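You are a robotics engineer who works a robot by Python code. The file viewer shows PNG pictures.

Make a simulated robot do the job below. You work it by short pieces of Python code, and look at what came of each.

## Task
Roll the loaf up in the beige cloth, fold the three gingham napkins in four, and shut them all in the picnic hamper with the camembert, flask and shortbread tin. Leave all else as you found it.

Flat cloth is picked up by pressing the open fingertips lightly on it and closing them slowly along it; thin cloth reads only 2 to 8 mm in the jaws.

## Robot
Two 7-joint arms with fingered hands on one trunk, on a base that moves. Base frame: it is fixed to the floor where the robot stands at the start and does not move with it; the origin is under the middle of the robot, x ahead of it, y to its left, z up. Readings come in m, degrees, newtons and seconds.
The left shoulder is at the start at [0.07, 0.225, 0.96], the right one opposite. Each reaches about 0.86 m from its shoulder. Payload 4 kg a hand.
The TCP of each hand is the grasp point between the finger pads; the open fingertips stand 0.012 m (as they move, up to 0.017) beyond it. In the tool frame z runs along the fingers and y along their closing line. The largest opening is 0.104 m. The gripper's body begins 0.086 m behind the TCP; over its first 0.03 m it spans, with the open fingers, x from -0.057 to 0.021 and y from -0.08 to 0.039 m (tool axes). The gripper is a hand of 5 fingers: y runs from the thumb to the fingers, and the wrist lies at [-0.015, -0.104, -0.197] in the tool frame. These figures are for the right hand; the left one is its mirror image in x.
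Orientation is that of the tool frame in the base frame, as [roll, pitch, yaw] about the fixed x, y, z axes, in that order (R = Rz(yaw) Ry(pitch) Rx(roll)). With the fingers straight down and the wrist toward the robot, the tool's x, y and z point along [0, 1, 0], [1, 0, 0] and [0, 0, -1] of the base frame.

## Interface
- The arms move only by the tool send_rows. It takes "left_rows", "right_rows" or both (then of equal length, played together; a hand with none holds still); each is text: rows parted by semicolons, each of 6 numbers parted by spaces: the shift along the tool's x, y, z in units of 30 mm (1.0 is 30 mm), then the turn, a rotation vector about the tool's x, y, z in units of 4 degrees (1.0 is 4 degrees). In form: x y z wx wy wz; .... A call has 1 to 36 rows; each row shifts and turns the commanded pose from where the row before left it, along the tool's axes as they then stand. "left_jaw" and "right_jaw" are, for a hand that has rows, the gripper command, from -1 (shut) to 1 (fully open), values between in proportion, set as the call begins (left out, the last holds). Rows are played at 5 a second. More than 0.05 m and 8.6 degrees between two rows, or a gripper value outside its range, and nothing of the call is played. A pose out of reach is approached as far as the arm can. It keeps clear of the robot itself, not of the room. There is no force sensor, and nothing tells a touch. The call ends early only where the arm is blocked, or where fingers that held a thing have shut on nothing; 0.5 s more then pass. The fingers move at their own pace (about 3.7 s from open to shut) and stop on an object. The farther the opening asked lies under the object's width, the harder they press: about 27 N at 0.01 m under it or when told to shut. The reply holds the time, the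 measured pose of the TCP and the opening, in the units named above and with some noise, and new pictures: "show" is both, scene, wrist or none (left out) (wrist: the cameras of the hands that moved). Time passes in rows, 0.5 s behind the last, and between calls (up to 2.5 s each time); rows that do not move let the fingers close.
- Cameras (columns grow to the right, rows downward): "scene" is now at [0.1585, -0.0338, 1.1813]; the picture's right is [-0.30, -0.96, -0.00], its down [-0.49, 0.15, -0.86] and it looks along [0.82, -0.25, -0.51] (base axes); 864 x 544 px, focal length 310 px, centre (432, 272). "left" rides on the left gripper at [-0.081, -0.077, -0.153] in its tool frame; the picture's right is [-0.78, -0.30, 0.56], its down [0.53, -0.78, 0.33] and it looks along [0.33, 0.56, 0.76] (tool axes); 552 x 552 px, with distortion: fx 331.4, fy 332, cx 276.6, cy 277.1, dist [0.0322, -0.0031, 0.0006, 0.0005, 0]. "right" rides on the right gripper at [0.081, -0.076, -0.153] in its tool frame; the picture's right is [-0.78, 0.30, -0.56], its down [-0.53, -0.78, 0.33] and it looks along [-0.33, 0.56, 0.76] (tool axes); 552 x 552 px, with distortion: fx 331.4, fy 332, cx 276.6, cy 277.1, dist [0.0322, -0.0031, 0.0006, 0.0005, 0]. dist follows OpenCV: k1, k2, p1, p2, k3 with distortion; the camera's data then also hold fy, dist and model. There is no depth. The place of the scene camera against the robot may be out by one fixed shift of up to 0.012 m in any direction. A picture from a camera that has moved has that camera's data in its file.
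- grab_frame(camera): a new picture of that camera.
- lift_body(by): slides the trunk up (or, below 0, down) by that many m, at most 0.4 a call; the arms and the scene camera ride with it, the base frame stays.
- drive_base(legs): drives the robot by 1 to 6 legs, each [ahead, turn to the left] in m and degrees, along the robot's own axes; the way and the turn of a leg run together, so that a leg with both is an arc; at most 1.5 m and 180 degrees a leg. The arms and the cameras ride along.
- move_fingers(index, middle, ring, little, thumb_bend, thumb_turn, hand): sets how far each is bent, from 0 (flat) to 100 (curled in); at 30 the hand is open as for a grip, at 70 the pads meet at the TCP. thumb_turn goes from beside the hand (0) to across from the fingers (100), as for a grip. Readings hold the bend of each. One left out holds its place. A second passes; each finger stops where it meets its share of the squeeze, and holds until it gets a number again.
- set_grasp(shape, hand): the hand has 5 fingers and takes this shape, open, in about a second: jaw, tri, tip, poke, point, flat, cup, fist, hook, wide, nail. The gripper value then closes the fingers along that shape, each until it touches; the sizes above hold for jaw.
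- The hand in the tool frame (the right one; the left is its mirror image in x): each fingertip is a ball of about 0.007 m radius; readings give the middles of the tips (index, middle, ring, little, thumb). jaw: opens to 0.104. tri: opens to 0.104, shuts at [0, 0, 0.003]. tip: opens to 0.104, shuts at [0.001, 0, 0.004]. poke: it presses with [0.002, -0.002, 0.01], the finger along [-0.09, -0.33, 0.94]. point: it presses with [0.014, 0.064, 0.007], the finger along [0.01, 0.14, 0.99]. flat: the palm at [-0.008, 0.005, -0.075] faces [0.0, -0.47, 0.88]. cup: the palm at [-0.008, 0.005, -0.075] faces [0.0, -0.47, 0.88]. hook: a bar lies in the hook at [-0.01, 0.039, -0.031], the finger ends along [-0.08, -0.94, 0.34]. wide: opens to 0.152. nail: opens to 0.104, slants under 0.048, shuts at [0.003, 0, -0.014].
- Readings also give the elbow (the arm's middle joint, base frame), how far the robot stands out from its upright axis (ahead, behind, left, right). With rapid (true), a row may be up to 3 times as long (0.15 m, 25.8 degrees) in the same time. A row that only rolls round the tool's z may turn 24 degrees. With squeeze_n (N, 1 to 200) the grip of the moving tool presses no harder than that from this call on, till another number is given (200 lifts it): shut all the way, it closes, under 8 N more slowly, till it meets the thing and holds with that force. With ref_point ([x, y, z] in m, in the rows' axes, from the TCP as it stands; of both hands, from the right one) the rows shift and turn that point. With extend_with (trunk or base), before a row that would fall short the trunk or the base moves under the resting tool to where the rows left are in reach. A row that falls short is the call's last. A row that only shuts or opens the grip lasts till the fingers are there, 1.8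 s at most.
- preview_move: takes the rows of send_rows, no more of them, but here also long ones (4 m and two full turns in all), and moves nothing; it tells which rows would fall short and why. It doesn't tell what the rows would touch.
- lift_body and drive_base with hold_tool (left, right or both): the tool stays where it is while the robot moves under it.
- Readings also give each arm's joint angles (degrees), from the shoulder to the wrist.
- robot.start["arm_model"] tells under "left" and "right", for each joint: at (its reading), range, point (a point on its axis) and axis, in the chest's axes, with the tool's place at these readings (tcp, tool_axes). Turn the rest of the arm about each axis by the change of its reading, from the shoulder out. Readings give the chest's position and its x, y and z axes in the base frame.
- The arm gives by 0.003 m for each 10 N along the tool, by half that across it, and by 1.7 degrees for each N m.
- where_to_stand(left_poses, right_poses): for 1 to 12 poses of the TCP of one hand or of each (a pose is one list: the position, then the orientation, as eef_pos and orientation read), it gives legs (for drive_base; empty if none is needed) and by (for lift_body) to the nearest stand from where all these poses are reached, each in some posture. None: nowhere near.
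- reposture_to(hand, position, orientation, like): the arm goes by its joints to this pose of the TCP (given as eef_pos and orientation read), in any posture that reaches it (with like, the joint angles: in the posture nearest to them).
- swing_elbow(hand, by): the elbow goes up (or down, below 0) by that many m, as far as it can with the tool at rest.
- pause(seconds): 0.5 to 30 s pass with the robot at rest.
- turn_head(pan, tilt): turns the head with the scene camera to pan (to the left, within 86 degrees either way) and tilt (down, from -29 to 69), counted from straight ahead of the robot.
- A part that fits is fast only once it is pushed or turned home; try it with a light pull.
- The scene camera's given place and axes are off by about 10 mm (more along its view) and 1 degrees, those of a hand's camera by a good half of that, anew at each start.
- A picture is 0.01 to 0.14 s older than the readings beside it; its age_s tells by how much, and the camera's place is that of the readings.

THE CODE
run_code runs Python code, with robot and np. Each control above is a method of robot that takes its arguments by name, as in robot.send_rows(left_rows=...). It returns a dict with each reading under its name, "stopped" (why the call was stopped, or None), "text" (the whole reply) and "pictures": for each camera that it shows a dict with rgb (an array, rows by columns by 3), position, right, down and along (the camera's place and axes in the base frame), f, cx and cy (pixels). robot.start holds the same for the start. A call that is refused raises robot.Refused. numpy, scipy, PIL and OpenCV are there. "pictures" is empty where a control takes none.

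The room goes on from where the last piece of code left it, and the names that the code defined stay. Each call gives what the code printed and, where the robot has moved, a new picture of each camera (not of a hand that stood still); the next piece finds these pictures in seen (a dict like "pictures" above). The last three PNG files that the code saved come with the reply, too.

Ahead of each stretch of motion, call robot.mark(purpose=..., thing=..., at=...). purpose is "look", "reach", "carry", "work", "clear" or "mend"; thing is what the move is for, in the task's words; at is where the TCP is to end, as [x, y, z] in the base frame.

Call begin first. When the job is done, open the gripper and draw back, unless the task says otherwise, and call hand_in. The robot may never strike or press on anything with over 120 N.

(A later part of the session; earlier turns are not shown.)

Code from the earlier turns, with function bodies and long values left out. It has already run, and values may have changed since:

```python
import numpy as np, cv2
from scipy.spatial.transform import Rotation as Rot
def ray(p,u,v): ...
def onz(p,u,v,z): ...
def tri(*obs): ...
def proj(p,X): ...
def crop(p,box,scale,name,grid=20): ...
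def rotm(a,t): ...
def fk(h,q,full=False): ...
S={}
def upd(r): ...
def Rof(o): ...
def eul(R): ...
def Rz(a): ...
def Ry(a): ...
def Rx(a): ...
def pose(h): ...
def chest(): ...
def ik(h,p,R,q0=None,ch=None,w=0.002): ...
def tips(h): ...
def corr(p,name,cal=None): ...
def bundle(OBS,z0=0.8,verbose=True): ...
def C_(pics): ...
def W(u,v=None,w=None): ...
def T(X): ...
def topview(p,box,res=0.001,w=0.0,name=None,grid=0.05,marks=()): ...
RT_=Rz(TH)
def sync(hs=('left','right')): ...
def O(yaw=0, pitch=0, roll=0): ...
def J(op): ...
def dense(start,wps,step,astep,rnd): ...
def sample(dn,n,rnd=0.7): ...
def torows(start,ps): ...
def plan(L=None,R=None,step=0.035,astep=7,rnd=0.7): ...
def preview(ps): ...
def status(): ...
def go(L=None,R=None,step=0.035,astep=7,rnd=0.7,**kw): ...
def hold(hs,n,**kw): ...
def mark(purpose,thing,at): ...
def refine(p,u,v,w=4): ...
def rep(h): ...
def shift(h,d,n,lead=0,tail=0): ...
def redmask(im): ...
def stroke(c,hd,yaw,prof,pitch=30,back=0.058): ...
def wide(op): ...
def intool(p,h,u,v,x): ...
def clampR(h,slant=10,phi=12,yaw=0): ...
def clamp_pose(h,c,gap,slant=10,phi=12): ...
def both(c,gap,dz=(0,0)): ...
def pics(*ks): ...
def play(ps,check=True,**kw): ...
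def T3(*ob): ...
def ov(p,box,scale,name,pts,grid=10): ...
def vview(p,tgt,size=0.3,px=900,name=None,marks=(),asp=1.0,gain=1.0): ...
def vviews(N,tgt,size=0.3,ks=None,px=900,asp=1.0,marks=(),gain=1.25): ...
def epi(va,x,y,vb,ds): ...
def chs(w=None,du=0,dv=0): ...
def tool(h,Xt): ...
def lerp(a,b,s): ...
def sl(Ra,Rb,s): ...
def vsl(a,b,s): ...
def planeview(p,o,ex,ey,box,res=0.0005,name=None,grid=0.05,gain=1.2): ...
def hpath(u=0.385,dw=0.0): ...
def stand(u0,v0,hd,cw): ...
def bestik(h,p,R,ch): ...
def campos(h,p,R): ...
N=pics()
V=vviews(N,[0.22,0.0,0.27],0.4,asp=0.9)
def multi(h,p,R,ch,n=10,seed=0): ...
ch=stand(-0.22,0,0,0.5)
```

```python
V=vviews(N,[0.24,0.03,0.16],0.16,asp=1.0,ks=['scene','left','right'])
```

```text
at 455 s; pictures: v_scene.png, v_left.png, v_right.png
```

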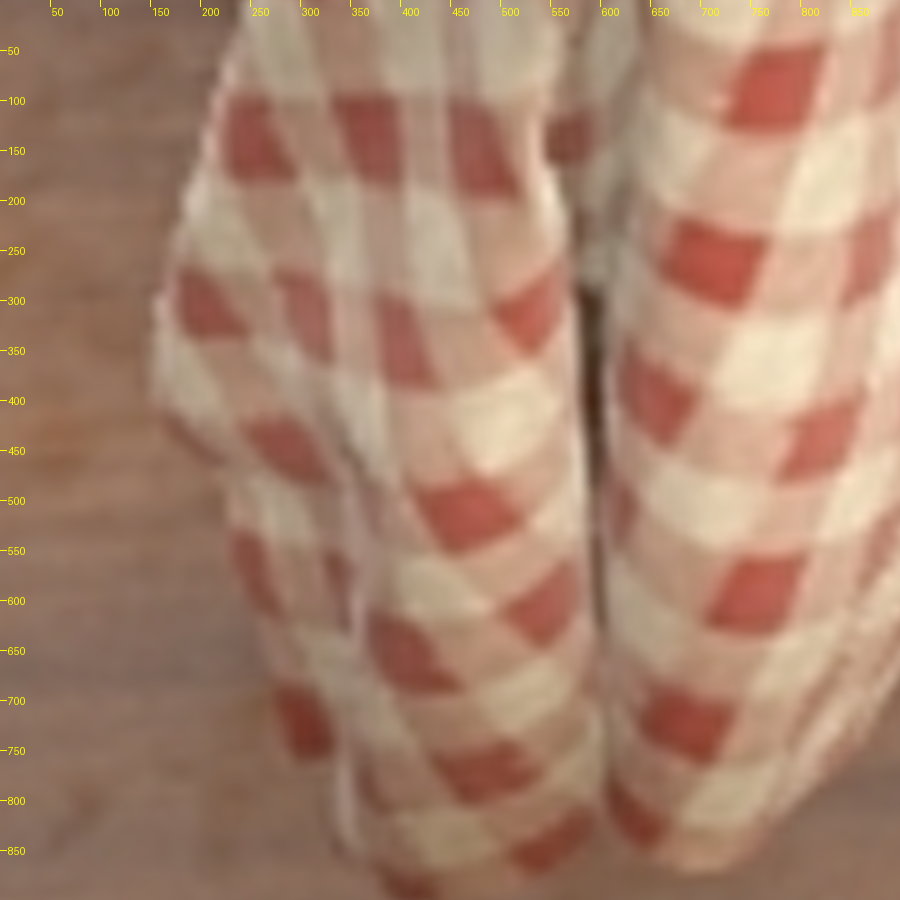

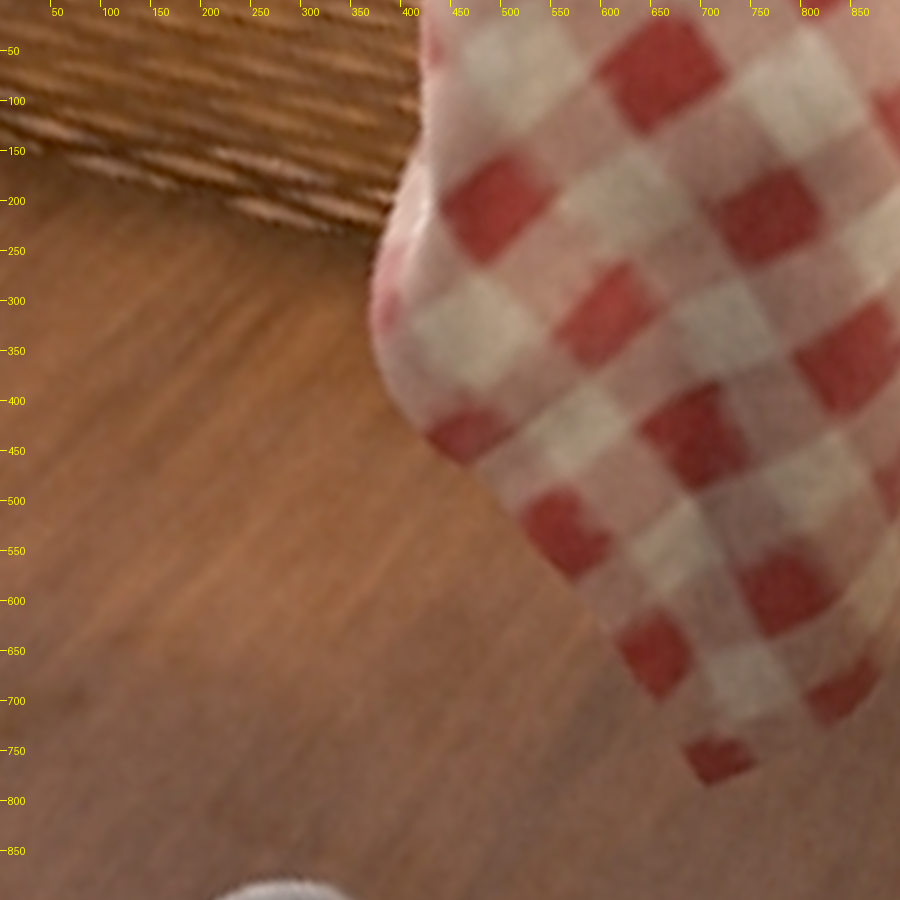

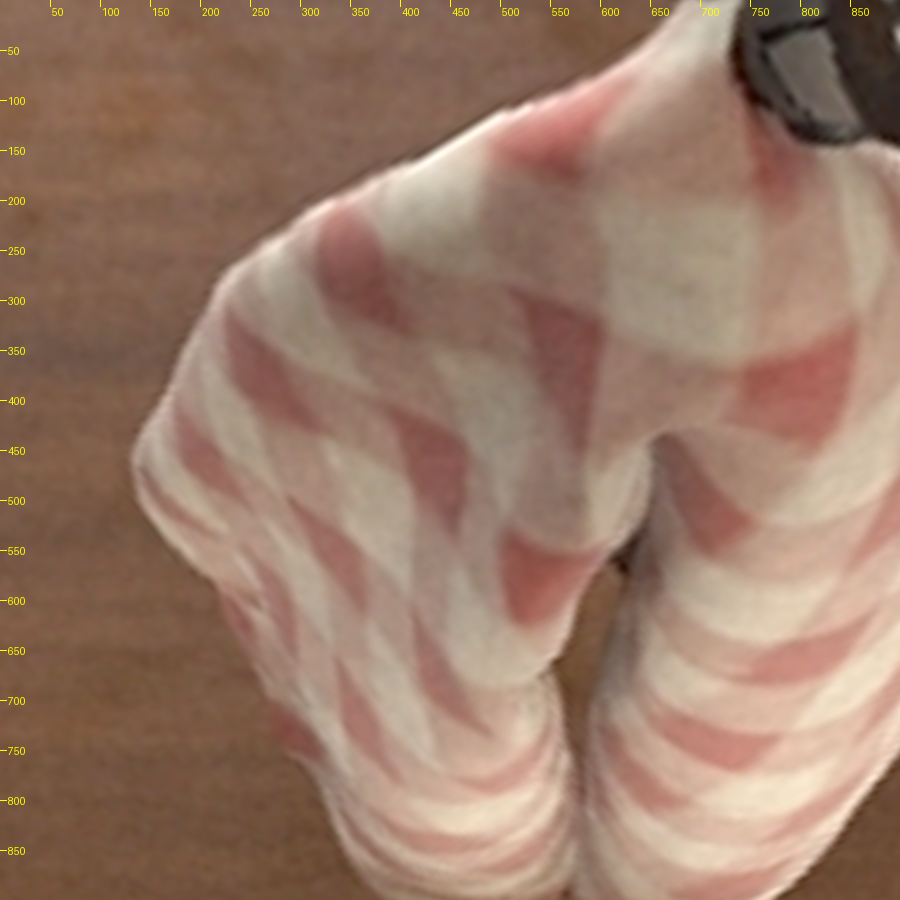

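```python
print('sq3',T3((V['left'],467,435),(V['scene'],190,440)))
print('sq2',T3((V['left'],565,535),(V['scene'],250,570)))
print('sq1',T3((V['left'],655,655),(V['scene'],305,722)))
for xy in [(710,785),(842,692),(785,590)]:
    print(xy)
    for e in epi(V['left'],*xy,V['scene'],np.arange(0.42,0.52,0.015)): print('  ',e,proj(V['right'],W(e[0]))[0].round(0))
```

```text
sq3 (array([0.2146, 0.0748, 0.203 ]), [0.0005, 0.0005])
sq2 (array([0.2016, 0.0667, 0.1825]), [0.0008, 0.0008])
sq1 (array([0.1878, 0.0592, 0.1565]), [0.0003, 0.0003])
(710, 785)
   ([0.174, 0.066, 0.138], [276.0, 850.0]) [250. 834.]
   ([0.177, 0.056, 0.128], [335.0, 858.0]) [309. 822.]
   ([0.181, 0.045, 0.117], [391.0, 866.0]) [370. 805.]
   ([0.184, 0.035, 0.107], [446.0, 873.0]) [423. 794.]
   ([0.188, 0.025, 0.096], [499.0, 880.0]) [474. 779.]
   ([0.191, 0.015, 0.085], [550.0, 887.0]) [523. 770.]
   ([0.195, 0.005, 0.075], [600.0, 894.0]) [569. 755.]
(842, 692)
   ([0.159, 0.048, 0.151], [382.0, 885.0]) [347. 916.]
   ([0.162, 0.038, 0.141], [445.0, 894.0]) [405. 901.]
   ([0.165, 0.027, 0.131], [505.0, 902.0]) [466. 887.]
   ([0.167, 0.016, 0.121], [564.0, 910.0]) [525. 879.]
   ([0.17, 0.006, 0.111], [620.0, 919.0]) [575. 866.]
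   ([0.173, -0.005, 0.1], [675.0, 926.0]) [628. 854.]
   ([0.176, -0.016, 0.09], [728.0, 934.0]) [679. 842.]
(785, 590)
   ([0.172, 0.042, 0.163], [415.0, 777.0]) [380. 835.]
   ([0.176, 0.031, 0.153], [479.0, 784.0]) [444. 816.]
   ([0.179, 0.02, 0.143], [540.0, 790.0]) [506. 804.]
   ([0.182, 0.009, 0.134], [599.0, 797.0]) [565. 792.]
   ([0.186, -0.002, 0.124], [656.0, 803.0]) [621. 775.]
   ([0.189, -0.013, 0.114], [711.0, 809.0]) [674. 765.]
   ([0.193, -0.024, 0.104], [765.0, 815.0]) [725. 749.]
at 455 s; pictures: none, as the robot has not moved
```

```python
ch=chs(0.60)
for yaw in (15,30,40):
  for roll in(-90,-105,-115):
    o=multi('left',W(0.2,0.0,0.27),O(yaw,0,roll),ch)
    a=ik('left',W(0.2,0.0,0.27),O(yaw,0,roll),[-4,46,-40,107,-10,1.6,120],ch)
    print(yaw,roll,len(o),a[:3],T(a[3]).round(2))
print(ik('right',W(0.25,0.02,0.55),O(95,0,0),None,ch))
print(ik('right',W(0.25,0.02,0.55),O(95,20,0),None,ch))
```

```text
15 -90 7 (array([ -6.4,  13.1, -36.8, 102.8, -16.7,   0.3, 113.2]), 0.0, 0.0) [-0.2   0.35  0.28]
15 -105 7 (array([ -7.2,   7.4, -33.7,  91.3,  -7.2,  21.1, 108.6]), 0.0, 0.0) [-0.2   0.32  0.27]
15 -115 7 (array([ -5.3,   4.4, -34. ,  82.3,  -1.9,  34.3, 108.3]), 0.0, 0.0) [-0.19  0.3   0.27]
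30 -90 5 (array([-20.2,  -6.7, -25.5, 103.4, -25.4,   2.4, 101.1]), 0.0, 0.0) [-0.27  0.24  0.29]
30 -105 7 (array([-17.2,  -7.6, -24.5,  91.5,  -8.9,  23.1,  94. ]), 0.0, 0.0) [-0.26  0.24  0.28]
30 -115 7 (array([-13.1,  -7.6, -26.1,  82. ,  -1.3,  36.7,  93.8]), 0.0, 0.0) [-0.23  0.24  0.28]
40 -90 4 (array([-15.3,   0.4, -39.4, 104. , -90. , -24.8, 170. ]), 0.0033, 2.4) [-0.25  0.28  0.28]
40 -105 5 (array([-21.7, -17.5, -20.1,  89.5,  -7.7,  28. ,  83.3]), 0.0, 0.0) [-0.27  0.18  0.3 ]
40 -115 6 (array([-16.3, -15.4, -22.3,  79.7,   0.1,  41.4,  84.1]), 0.0, 0.0) [-0.25  0.19  0.29]
(array([ 95. ,  32.8, -70.9,  90.7, 115.3, -80.6, -32.7]), 0.0, 0.0, array([ 0.717, -1.402,  1.432]))
(array([ 80.8,  39. , -58.9,  94.3, 121. , -71.2, -40.2]), 0.0, 0.0, array([ 0.699, -1.436,  1.368]))
at 455 s; pictures: none, as the robot has not moved
```

```python
mark('mend','red napkin: lowest corner',W(0.241,0.037,0.25))
r=robot.lift_body(by=0.11);upd(r);sync();status()
Rl=O(18,0,-102);x,y,z=(RT_.T@Rl).T
Dn=np.array([0.241,0.037,0.236]);tg=Dn+[0,0,0.02]
ps=plan(L=[(W(tg-0.09*z),Rl)],R=[(W(0.30,0.07,0.53),O(88,0,15))],step=0.02,astep=5)
print(preview(ps))
```

```text
left T [0.1691 0.2597 0.4097] err [0. 0. 0.] ang 0.0 open 0.0455 q [67.1, 93.2, -96.0, 136.4, -26.0, -6.2, 171.3]
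right T [0.2212 0.0011 0.5291] err [0. 0. 0.] ang 0.0 open 0.0 q [119.2, 44.8, -98.7, 124.4, 81.0, -65.3, 82.6]
t 457.1 chest [-0.2452  0.0635  0.5969] stopped None
left hand would fall short: row 2, 3, 4, 5, 6, 7, 8, 9, 10, 11, 12, 13, 14, 15, 16, 17 (row 2: joint 7 at its end (1 is at the shoulder); short by 0.01 m and 2.0 degrees; another posture of the arm reaches the last pose; with extend_with the robot looks for a place from which the rows are in reach)
left fingertips at the last pose, as now bent (base frame): [[0.802, -0.943, 1.044], [0.804, -0.945, 1.028], [0.804, -0.945, 1.011], [0.803, -0.937, 0.993], [0.748, -0.966, 1.039]]
right fingertips at the last pose, as now bent (base frame): [[0.855, -0.996, 1.331], [0.875, -0.994, 1.326], [0.891, -0.993, 1.324], [0.909, -0.99, 1.332], [0.863, -1.005, 1.329]]
at 457 s; pictures: scene, right, left
```

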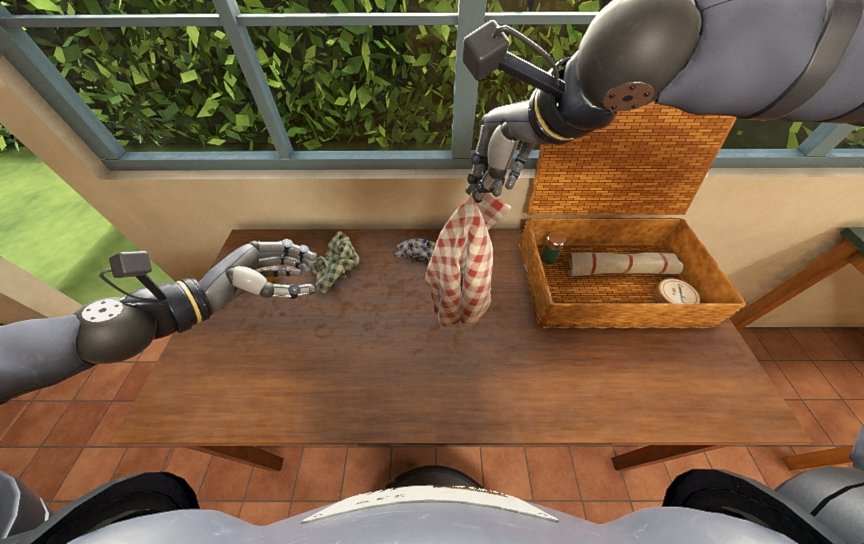

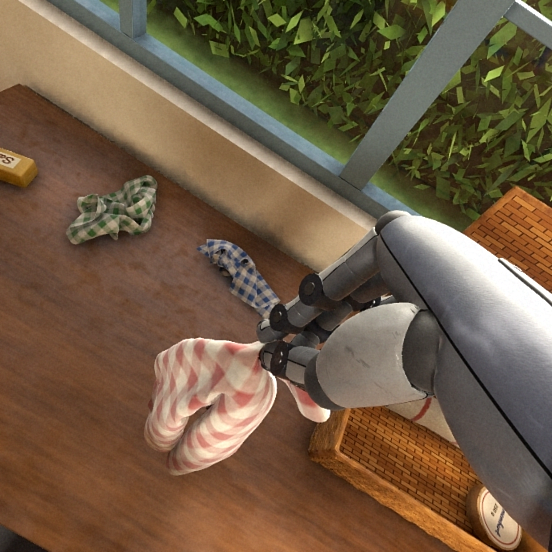

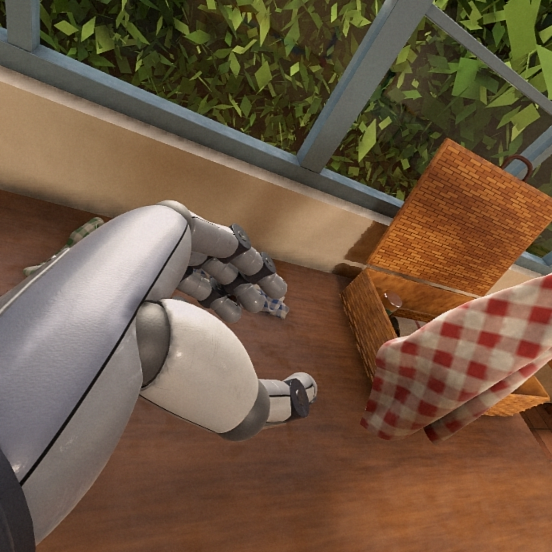

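```python
def repost(h,p,R,like):
    r=robot.reposture_to(hand=h,position=[float(a) for a in p],orientation=[float(a) for a in Rot.from_matrix(R).as_euler('xyz',degrees=True)],like=[float(a) for a in like])
    upd(r);sync([h]);rep(h);return r
r=go(R=[(W(0.30,0.07,0.53),O(88,0,15))],step=0.02,astep=6,quiet=True)
a=ik('left',W(tg-0.09*z),Rl,[-4,30,-40,100,-10,15,110]);print(a)
r=repost('left',W(tg-0.09*z),Rl,a[0])
status()
N=pics()
V=vviews(N,Dn+[0,0,0.03],0.22,asp=1.0,ks=['scene','left'],marks=[Dn])
```

```text
(array([ -8.4,  21.2, -28.3,  91.2,  -0.5,  26.6, 112.2]), 0.0, 0.0, array([ 0.331, -0.714,  1.087]))
Traceback (most recent call last):
  File "code153", line 6, in <module>
    r=repost('left',W(tg-0.09*z),Rl,a[0])
  File "code153", line 2, in repost
    r=robot.reposture_to(hand=h,position=[float(a) for a in p],orientation=[float(a) for a in Rot.from_matrix(R).as_euler('xyz',degrees=True)],like=[float(a) for a in like])
Refused: it found no way there; nothing moved
at 462 s; pictures: scene, right
```

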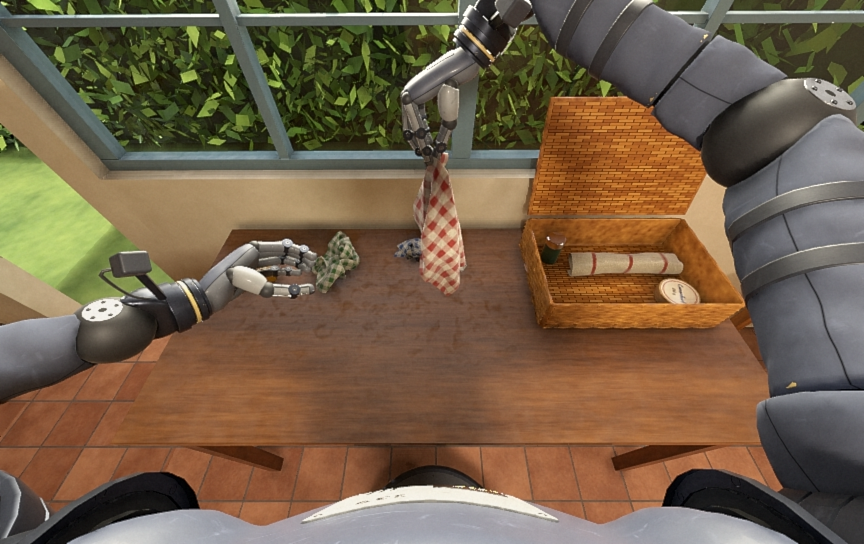

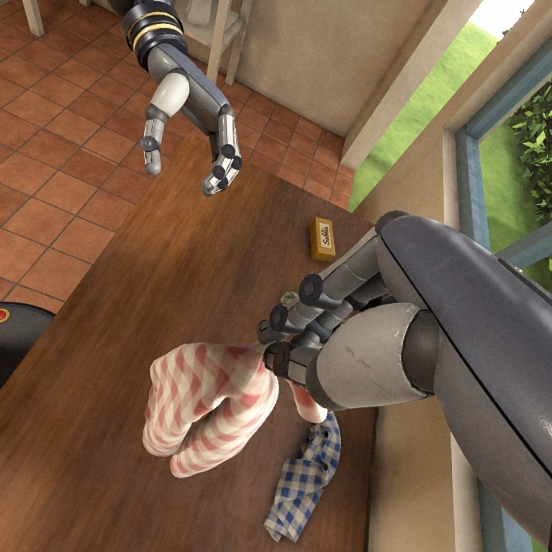

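```python
status()
N=pics()
V=vviews(N,[0.29,0.07,0.36],0.38,asp=0.8,ks=['scene','left'],marks=[Dn])
```

```text
left T [0.1692 0.2598 0.4105] err [0.0001 0.0001 0.0008] ang 0.0 open 0.0455 q [66.6, 93.2, -95.2, 136.4, -24.7, -6.2, 170.2]
right T [0.2994 0.0702 0.5309] err [-0.0006  0.0002  0.0009] ang 0.4 open 0.0 q [97.9, 18.6, -80.9, 65.0, 125.2, -82.2, -33.5]
t 461.4 chest [-0.2455  0.0636  0.5968] stopped None
at 465 s; pictures: v_scene.png, v_left.png
```

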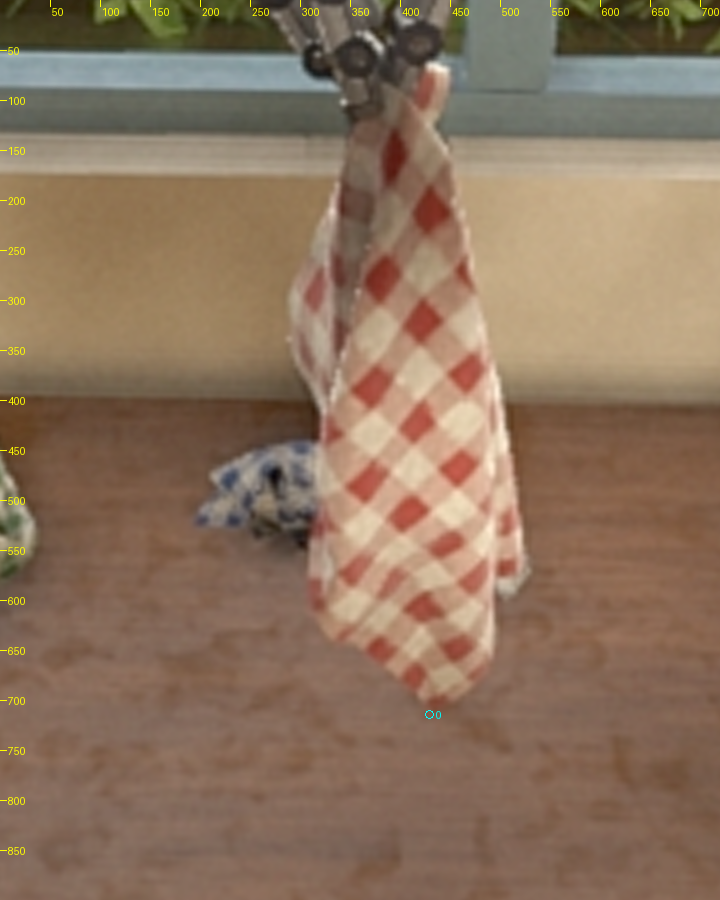

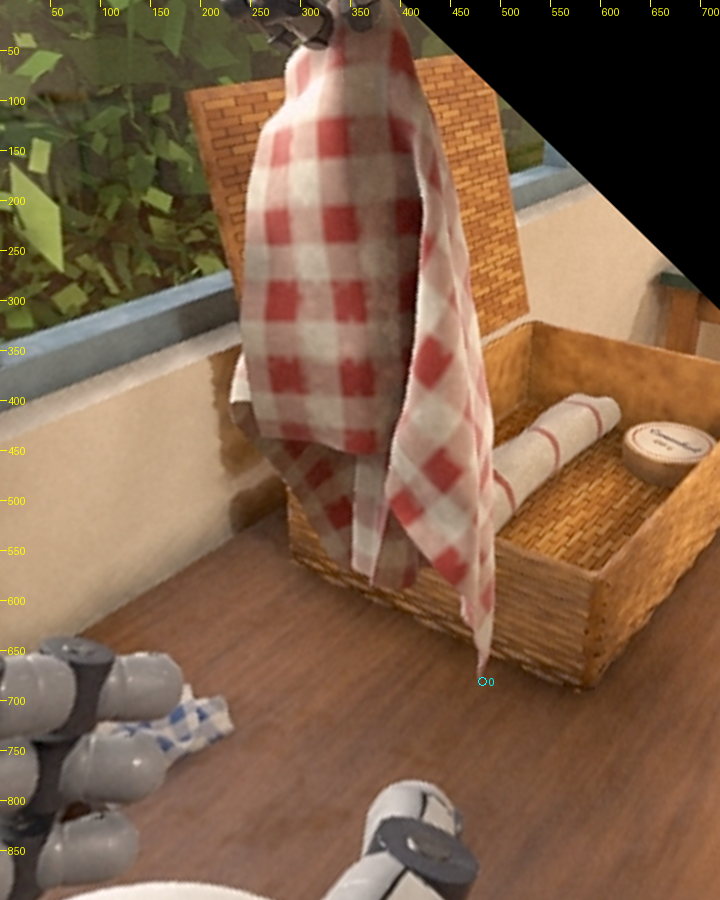

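```python
print(T(S['left_elbow']).round(3))
r=robot.swing_elbow(hand='left',by=-0.25);upd(r);sync(['left']);rep('left');print(T(S['left_elbow']).round(3))
ps=plan(L=[(W(tg-0.08*z),Rl)],step=0.025,astep=6);print(preview(ps))
```

```text
[-0.178  0.62   0.595]
left cmd w 0.4105 meas [0.1692 0.2599 0.4105] tips w [0.4143 0.3992 0.3867 0.3772 0.4084] tips y [ 0.0291  0.0292  0.0298  0.0321 -0.0297] open 0.0455 ang 0.0
[-0.183  0.619  0.586]
left hand would fall short: row 2, 3, 4, 5, 6, 7, 8, 9, 10, 11, 12 (row 2: joint 7 at its end (1 is at the shoulder); short by 0.015 m and 2.0 degrees; another posture of the arm reaches the last pose; with extend_with the robot looks for a place from which the rows are in reach)
left fingertips at the last pose, as now bent (base frame): [[0.806, -0.952, 1.046], [0.808, -0.954, 1.029], [0.808, -0.954, 1.013], [0.806, -0.946, 0.994], [0.752, -0.976, 1.04]]
at 469 s; pictures: scene
```

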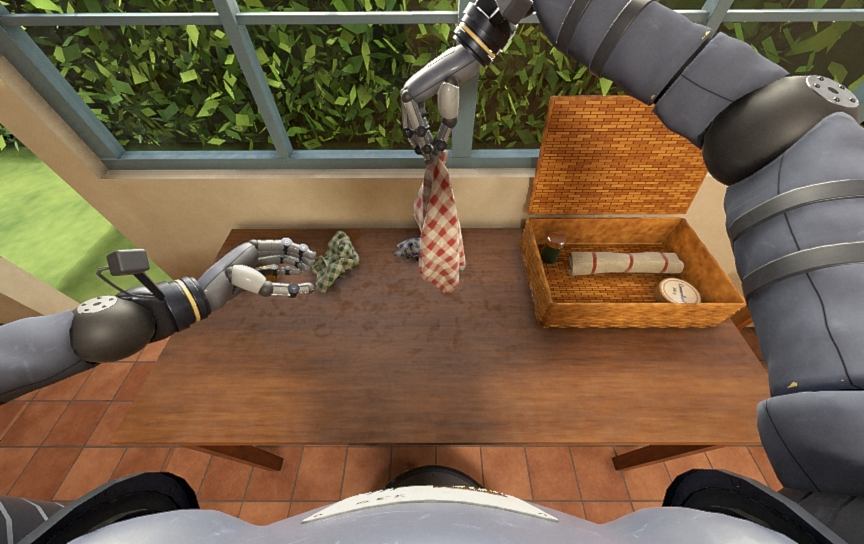

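```python
def jpath(h,q0,q1,n=10):
    c,C=chest();return np.array([T(C@fk(h,np.array(q0)+(np.array(q1)-np.array(q0))*i/n)[0]+c) for i in range(n+1)])
q0=S['left_joint angles'];print(q0)
for seed in ([-4,30,-40,100,-10,15,110],[20,45,-60,95,0,30,130],[40,50,-80,95,10,30,150],[20,45,-60,95,160,-30,-30]):
    a=ik('left',W(tg-0.08*z),Rl,seed);P=jpath('left',q0,a[0])
    print(a[:3],T(a[3]).round(2));print(P.round(2).tolist())
```

```text
[86.0, 93.7, -113.5, 136.7, -8.9, -5.7, 154.3]
(array([ -7.9,  20.2, -28.6,  91.8,  -0.9,  25.1, 111.9]), 0.0, 0.0) [-0.2   0.39  0.28]
[[0.17, 0.26, 0.41], [0.18, 0.23, 0.39], [0.18, 0.2, 0.38], [0.19, 0.17, 0.37], [0.19, 0.13, 0.36], [0.19, 0.1, 0.35], [0.2, 0.08, 0.35], [0.21, 0.07, 0.34], [0.22, 0.07, 0.32], [0.22, 0.09, 0.29], [0.22, 0.11, 0.24]]
(array([ -7. ,  21.7, -30.8,  91.8,   4.8,  25.2, 107.5]), 0.0, 0.0) [-0.2   0.4   0.28]
[[0.17, 0.26, 0.41], [0.18, 0.24, 0.39], [0.18, 0.2, 0.38], [0.19, 0.17, 0.36], [0.19, 0.14, 0.35], [0.19, 0.11, 0.35], [0.2, 0.08, 0.34], [0.21, 0.07, 0.33], [0.22, 0.07, 0.31], [0.22, 0.09, 0.28], [0.22, 0.11, 0.24]]
(array([ -6.2,  22.9, -32.5,  91.8,   9.4,  25.4, 104. ]), 0.0, 0.0) [-0.19  0.41  0.29]
[[0.17, 0.26, 0.41], [0.18, 0.24, 0.39], [0.18, 0.21, 0.37], [0.18, 0.17, 0.36], [0.19, 0.14, 0.35], [0.19, 0.11, 0.34], [0.2, 0.09, 0.34], [0.21, 0.07, 0.33], [0.21, 0.07, 0.31], [0.22, 0.09, 0.28], [0.22, 0.11, 0.24]]
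(array([-10.4,  15.3, -22.2,  91.8, 162. , -26.1, -55. ]), 0.0, 0.0) [-0.22  0.37  0.28]
[[0.17, 0.26, 0.41], [0.19, 0.24, 0.38], [0.2, 0.22, 0.36], [0.21, 0.18, 0.33], [0.2, 0.14, 0.31], [0.2, 0.11, 0.3], [0.19, 0.07, 0.29], [0.19, 0.05, 0.29], [0.2, 0.05, 0.29], [0.21, 0.07, 0.28], [0.22, 0.11, 0.24]]
at 469 s; pictures: none, as the robot has not moved
```

```python
pp=tg-0.16*z+[0,0,0.02]
a=ik('left',W(pp),Rl,[-4,30,-40,100,-10,15,110]);print(pp,a[:3]);print(jpath('left',q0,a[0]).round(2).tolist())
try:
    r=repost('left',W(pp),Rl,a[0]);status()
except robot.Refused as e: print(e)
```

```text
[0.1926 0.1858 0.2427] (array([-13.5,  30. , -24.2,  95.3,   2.6,  30.6, 115.4]), 0.0, 0.0)
[[0.17, 0.26, 0.41], [0.17, 0.24, 0.39], [0.18, 0.21, 0.38], [0.18, 0.18, 0.37], [0.18, 0.15, 0.36], [0.18, 0.13, 0.35], [0.19, 0.11, 0.35], [0.2, 0.11, 0.34], [0.2, 0.12, 0.32], [0.2, 0.15, 0.29], [0.19, 0.19, 0.24]]
it found no way there; nothing moved
at 472 s; pictures: scene
```

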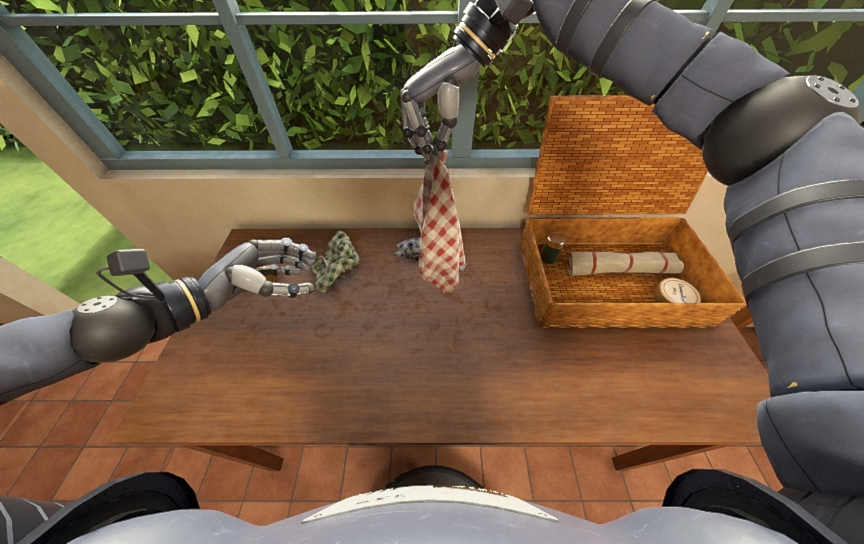

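```python
for mid in [((0.22,0.20,0.25),O(0,0,-50)),((0.24,0.2,0.22),O(-10,0,-60)),((0.22,0.2,0.25),O(10,15,-50)),((0.22,0.2,0.25),O(10,-15,-50))]:
    ps=plan(L=[(W(mid[0]),mid[1]),(W(tg-0.08*z),Rl)],step=0.03,astep=6);print(len(ps['left']),preview(ps).split('\n')[0][:260])
```

```text
18 every row is in reach
18 left hand would fall short: row 2 (row 2: joint 7 at its end (1 is at the shoulder); short by 0.011 m and 1.0 degrees; another posture of the arm reaches the last pose; with extend_with the robot looks for a place from which the rows are in reach)
17 every row is in reach
18 every row is in reach
at 475 s; pictures: scene
```

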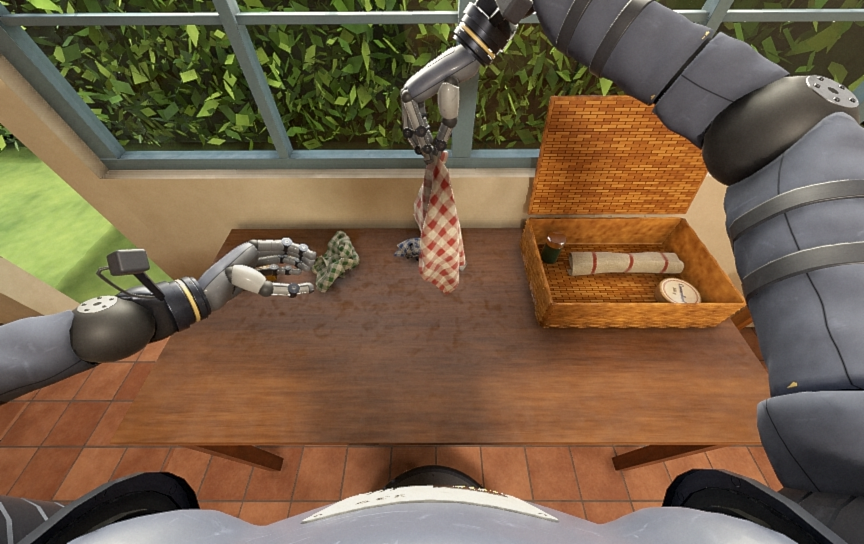

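```python
r=go(L=[(W(0.21,0.20,0.26),O(10,8,-55)),(W(tg-0.08*z),Rl)],step=0.03,astep=6,jl=0.034)
N=pics()
V=vviews(N,Dn+[0,0,0.03],0.18,asp=1.0,ks=['scene','left'],marks=[Dn])
```

```text
left T [0.2159 0.1115 0.2394] err [-0.001   0.0001  0.    ] ang 0.1 open 0.0348 q [-12.9, 8.2, -14.1, 92.0, -38.5, 29.9, 140.0]
right T [0.2998 0.0701 0.5316] err [-0.0002  0.0001  0.0016] ang 0.4 open 0.0 q [98.5, 18.5, -81.3, 64.6, 125.8, -82.2, -33.7]
t 481.9 chest [-0.2457  0.0638  0.5939] stopped None
at 482 s; pictures: scene, left, v_scene.png, v_left.png
```

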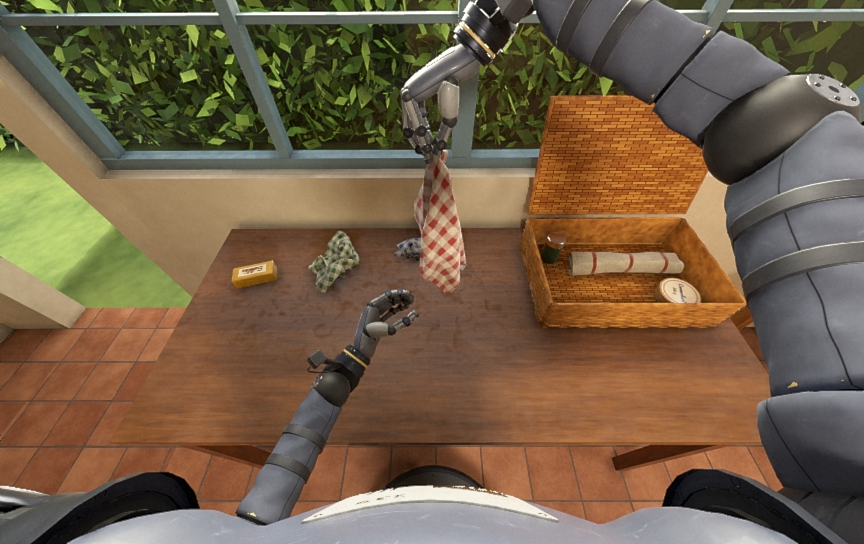

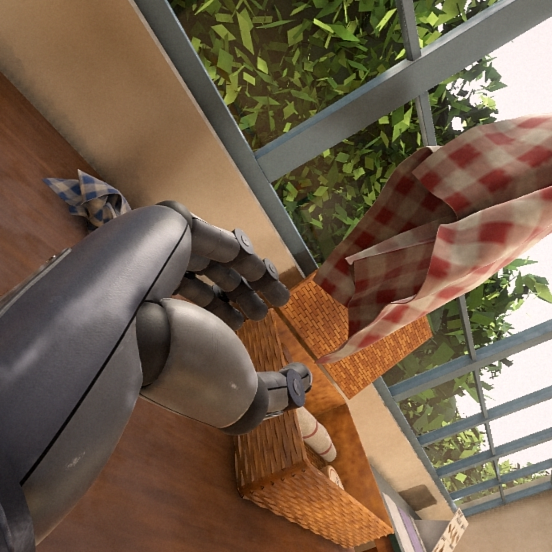

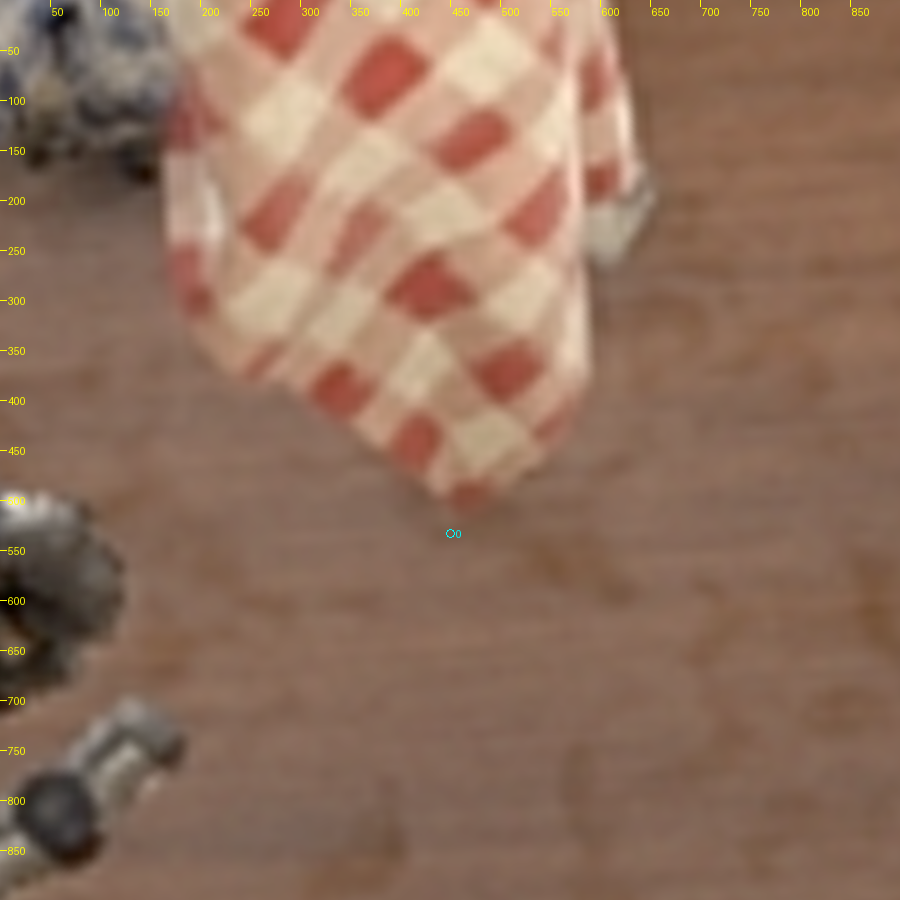

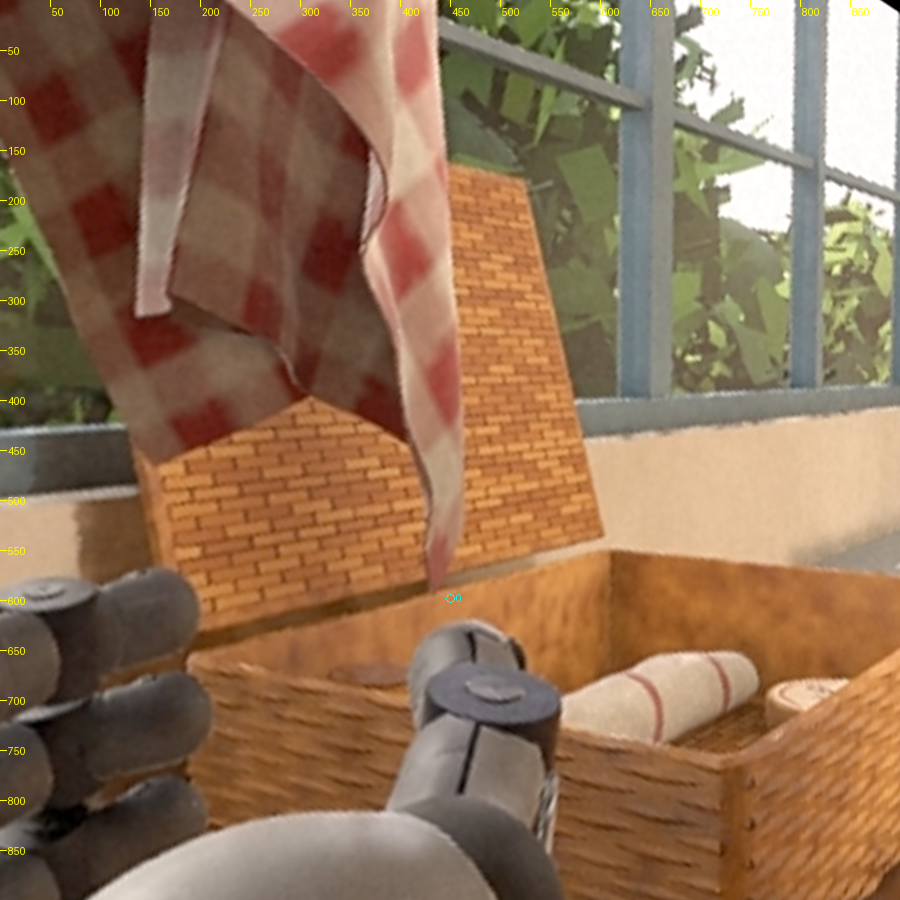

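```python
D,e=T3((V['left'],435,590),(V['scene'],463,517));print(D,e)
s1,e=T3((V['left'],443,385),(V['scene'],415,440));print(s1,e)
s2,e=T3((V['left'],403,250),(V['scene'],340,390));print(s2,e)
print(T3((V['left'],448,480),(V['scene'],470,465)))
```

```text
[0.2457 0.0344 0.2364] [0.0009, 0.0009]
[0.236  0.0448 0.2787] [0.0011, 0.0011]
[0.2328 0.0598 0.3025] [0.0023, 0.0023]
(array([0.243 , 0.0333, 0.2591]), [0.001, 0.001])
at 482 s; pictures: none, as the robot has not moved
```

```python
tg=np.array([0.2435,0.0305,0.2555])
mark('mend','red napkin: lowest corner',W(tg))
r=go(L=[(W(tg-0.03*z-[0,0,0.003]),Rl),(W(tg),Rl,0.01)],step=0.018,quiet=True)
r=hold(['left'],7,jl=0.0,sq=12)
N=pics()
V=vviews(N,tg,0.14,asp=1.0,ks=['scene','left'])
```

```text
left T [0.2431 0.03   0.2552] err [-0.0004 -0.0005 -0.0003] ang 0.2 open 0.0 q [-6.7, 1.8, -22.0, 88.6, -36.7, 21.7, 133.2]
right T [0.3    0.0697 0.5313] err [ 0.     -0.0003  0.0013] ang 0.4 open 0.0 q [98.5, 18.5, -81.3, 64.6, 125.8, -82.2, -33.7]
t 488.6 chest [-0.2455  0.0634  0.594 ] stopped None
at 489 s; pictures: scene, left, v_scene.png, v_left.png
```

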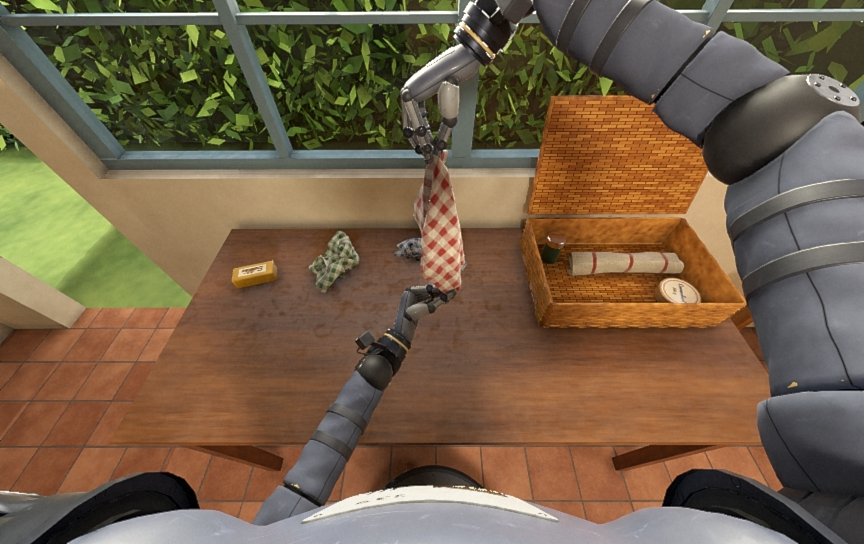

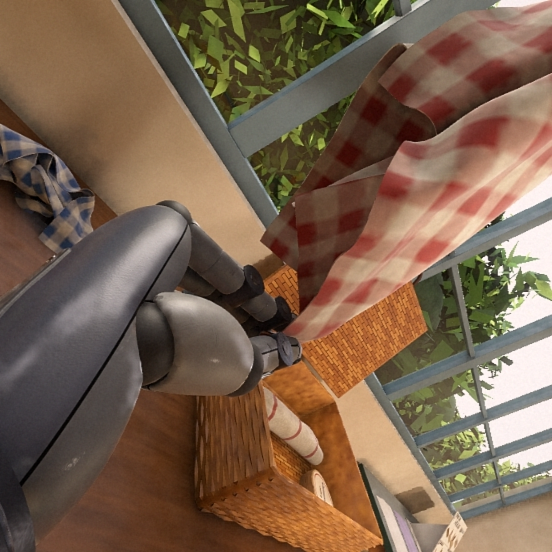

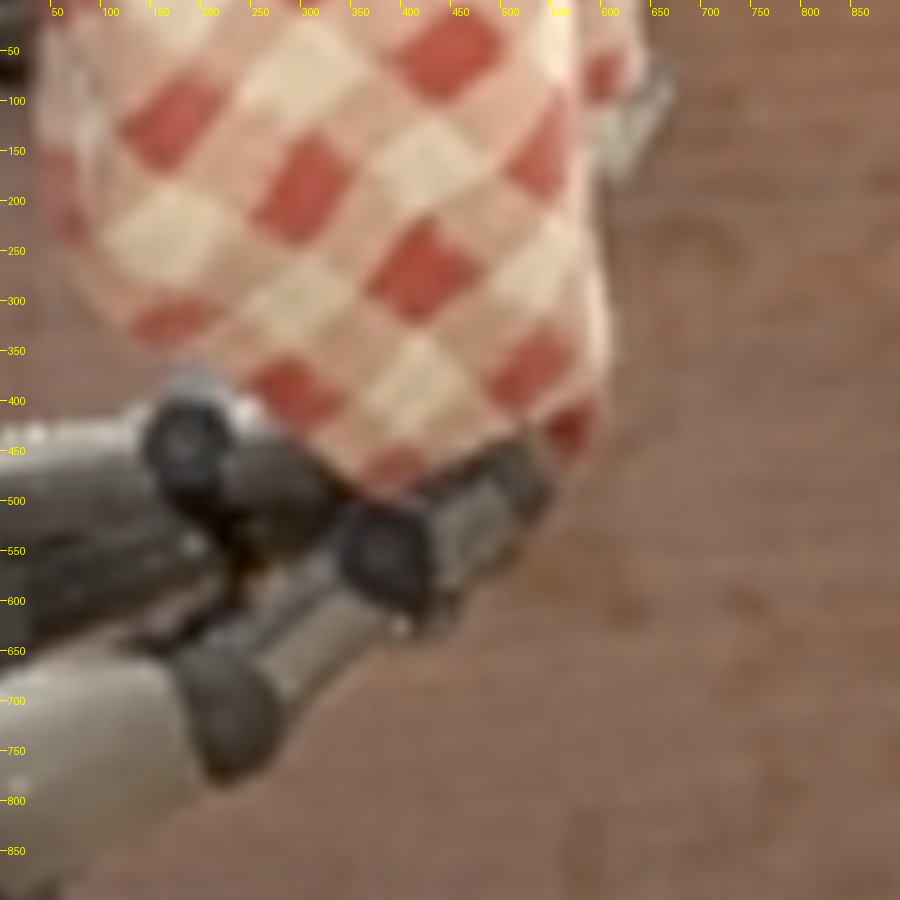

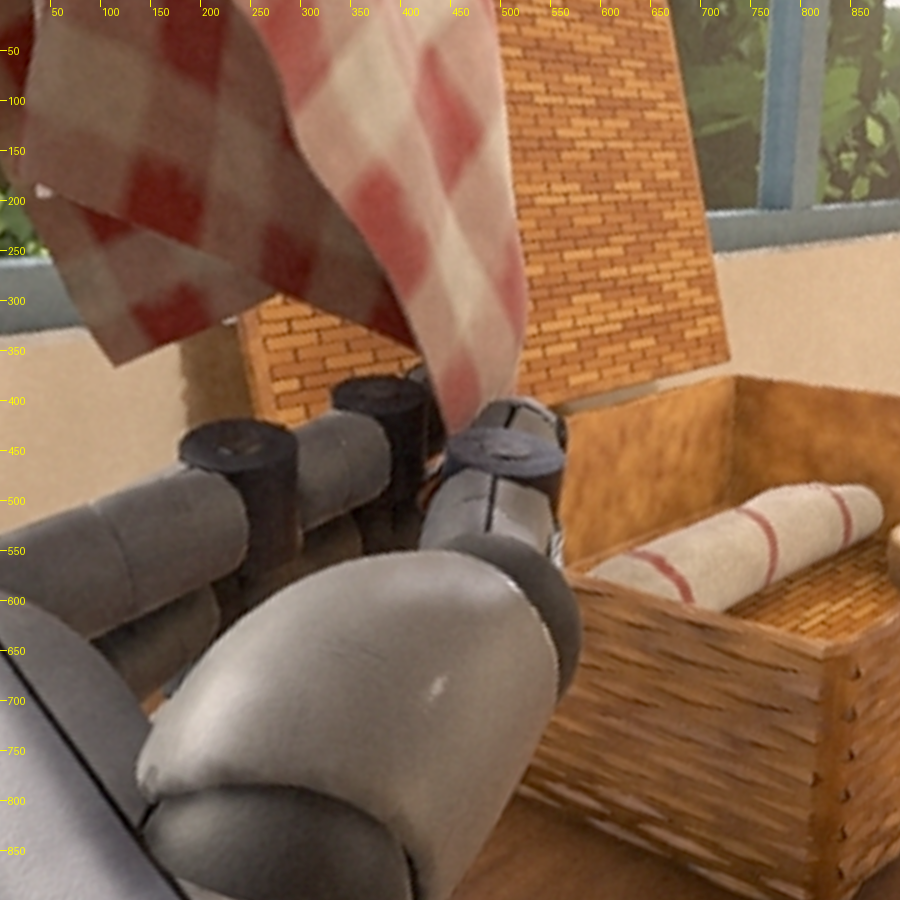

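```python
mark('mend','red napkin: hang it from the corner',W(0.21,0.13,0.47))
ps=plan(L=[(W(0.23,0.13,0.30),O(10,0,-75)),(W(0.21,0.15,0.42),O(-10,5,-40)),(W(0.21,0.13,0.47),O(-30,12,-12))],
        R=[(W(0.28,-0.04,0.45),O(70,0,25)),(W(0.25,-0.08,0.38),O(40,0,40)),(W(0.23,-0.04,0.30),O(15,0,55))],step=0.03,astep=6)
print([round(float(np.linalg.norm(a[0]-b[0])),2) for a,b in zip(ps['left'],ps['right'])]);print(preview(ps).split('\n')[0])
```

```text
[0.28, 0.26, 0.24, 0.22, 0.22, 0.23, 0.22, 0.21, 0.21, 0.21, 0.22, 0.23, 0.23, 0.23, 0.23, 0.23, 0.23, 0.24, 0.24]
every row is in reach
at 489 s; pictures: scene
```

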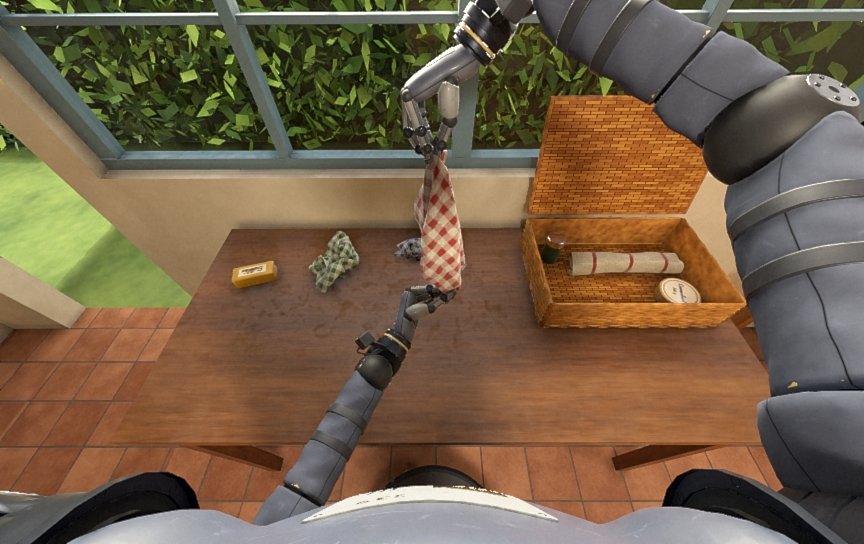

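```python
r=play(ps,quiet=True)
r=go(R=[(W(0.23,-0.04,0.30),O(15,0,55)),(W(0.22,-0.045,0.29),O(12,0,57),0.004),(W(0.18,-0.08,0.21),O(-8,0,68))],step=0.02,astep=5,jr=0.035)
robot.pause(seconds=0.8)
N=pics()
V=vviews(N,[0.21,0.11,0.24],0.36,asp=0.9)
```

```text
left T [0.2098 0.1304 0.4695] err [-0.0002  0.0004 -0.0005] ang 0.2 open 0.0 q [121.4, 51.0, -116.6, 131.9, 63.0, -38.4, 71.1]
right T [ 0.1819 -0.0803  0.2097] err [ 0.0019 -0.0003 -0.0003] ang 0.3 open 0.0345 q [-9.8, 50.9, -30.1, 108.6, 131.1, -7.0, -19.7]
t 499.3 chest [-0.2453  0.0634  0.5944] stopped None
at 501 s; pictures: scene, right, left, v_scene.png, v_left.png, v_right.png
```

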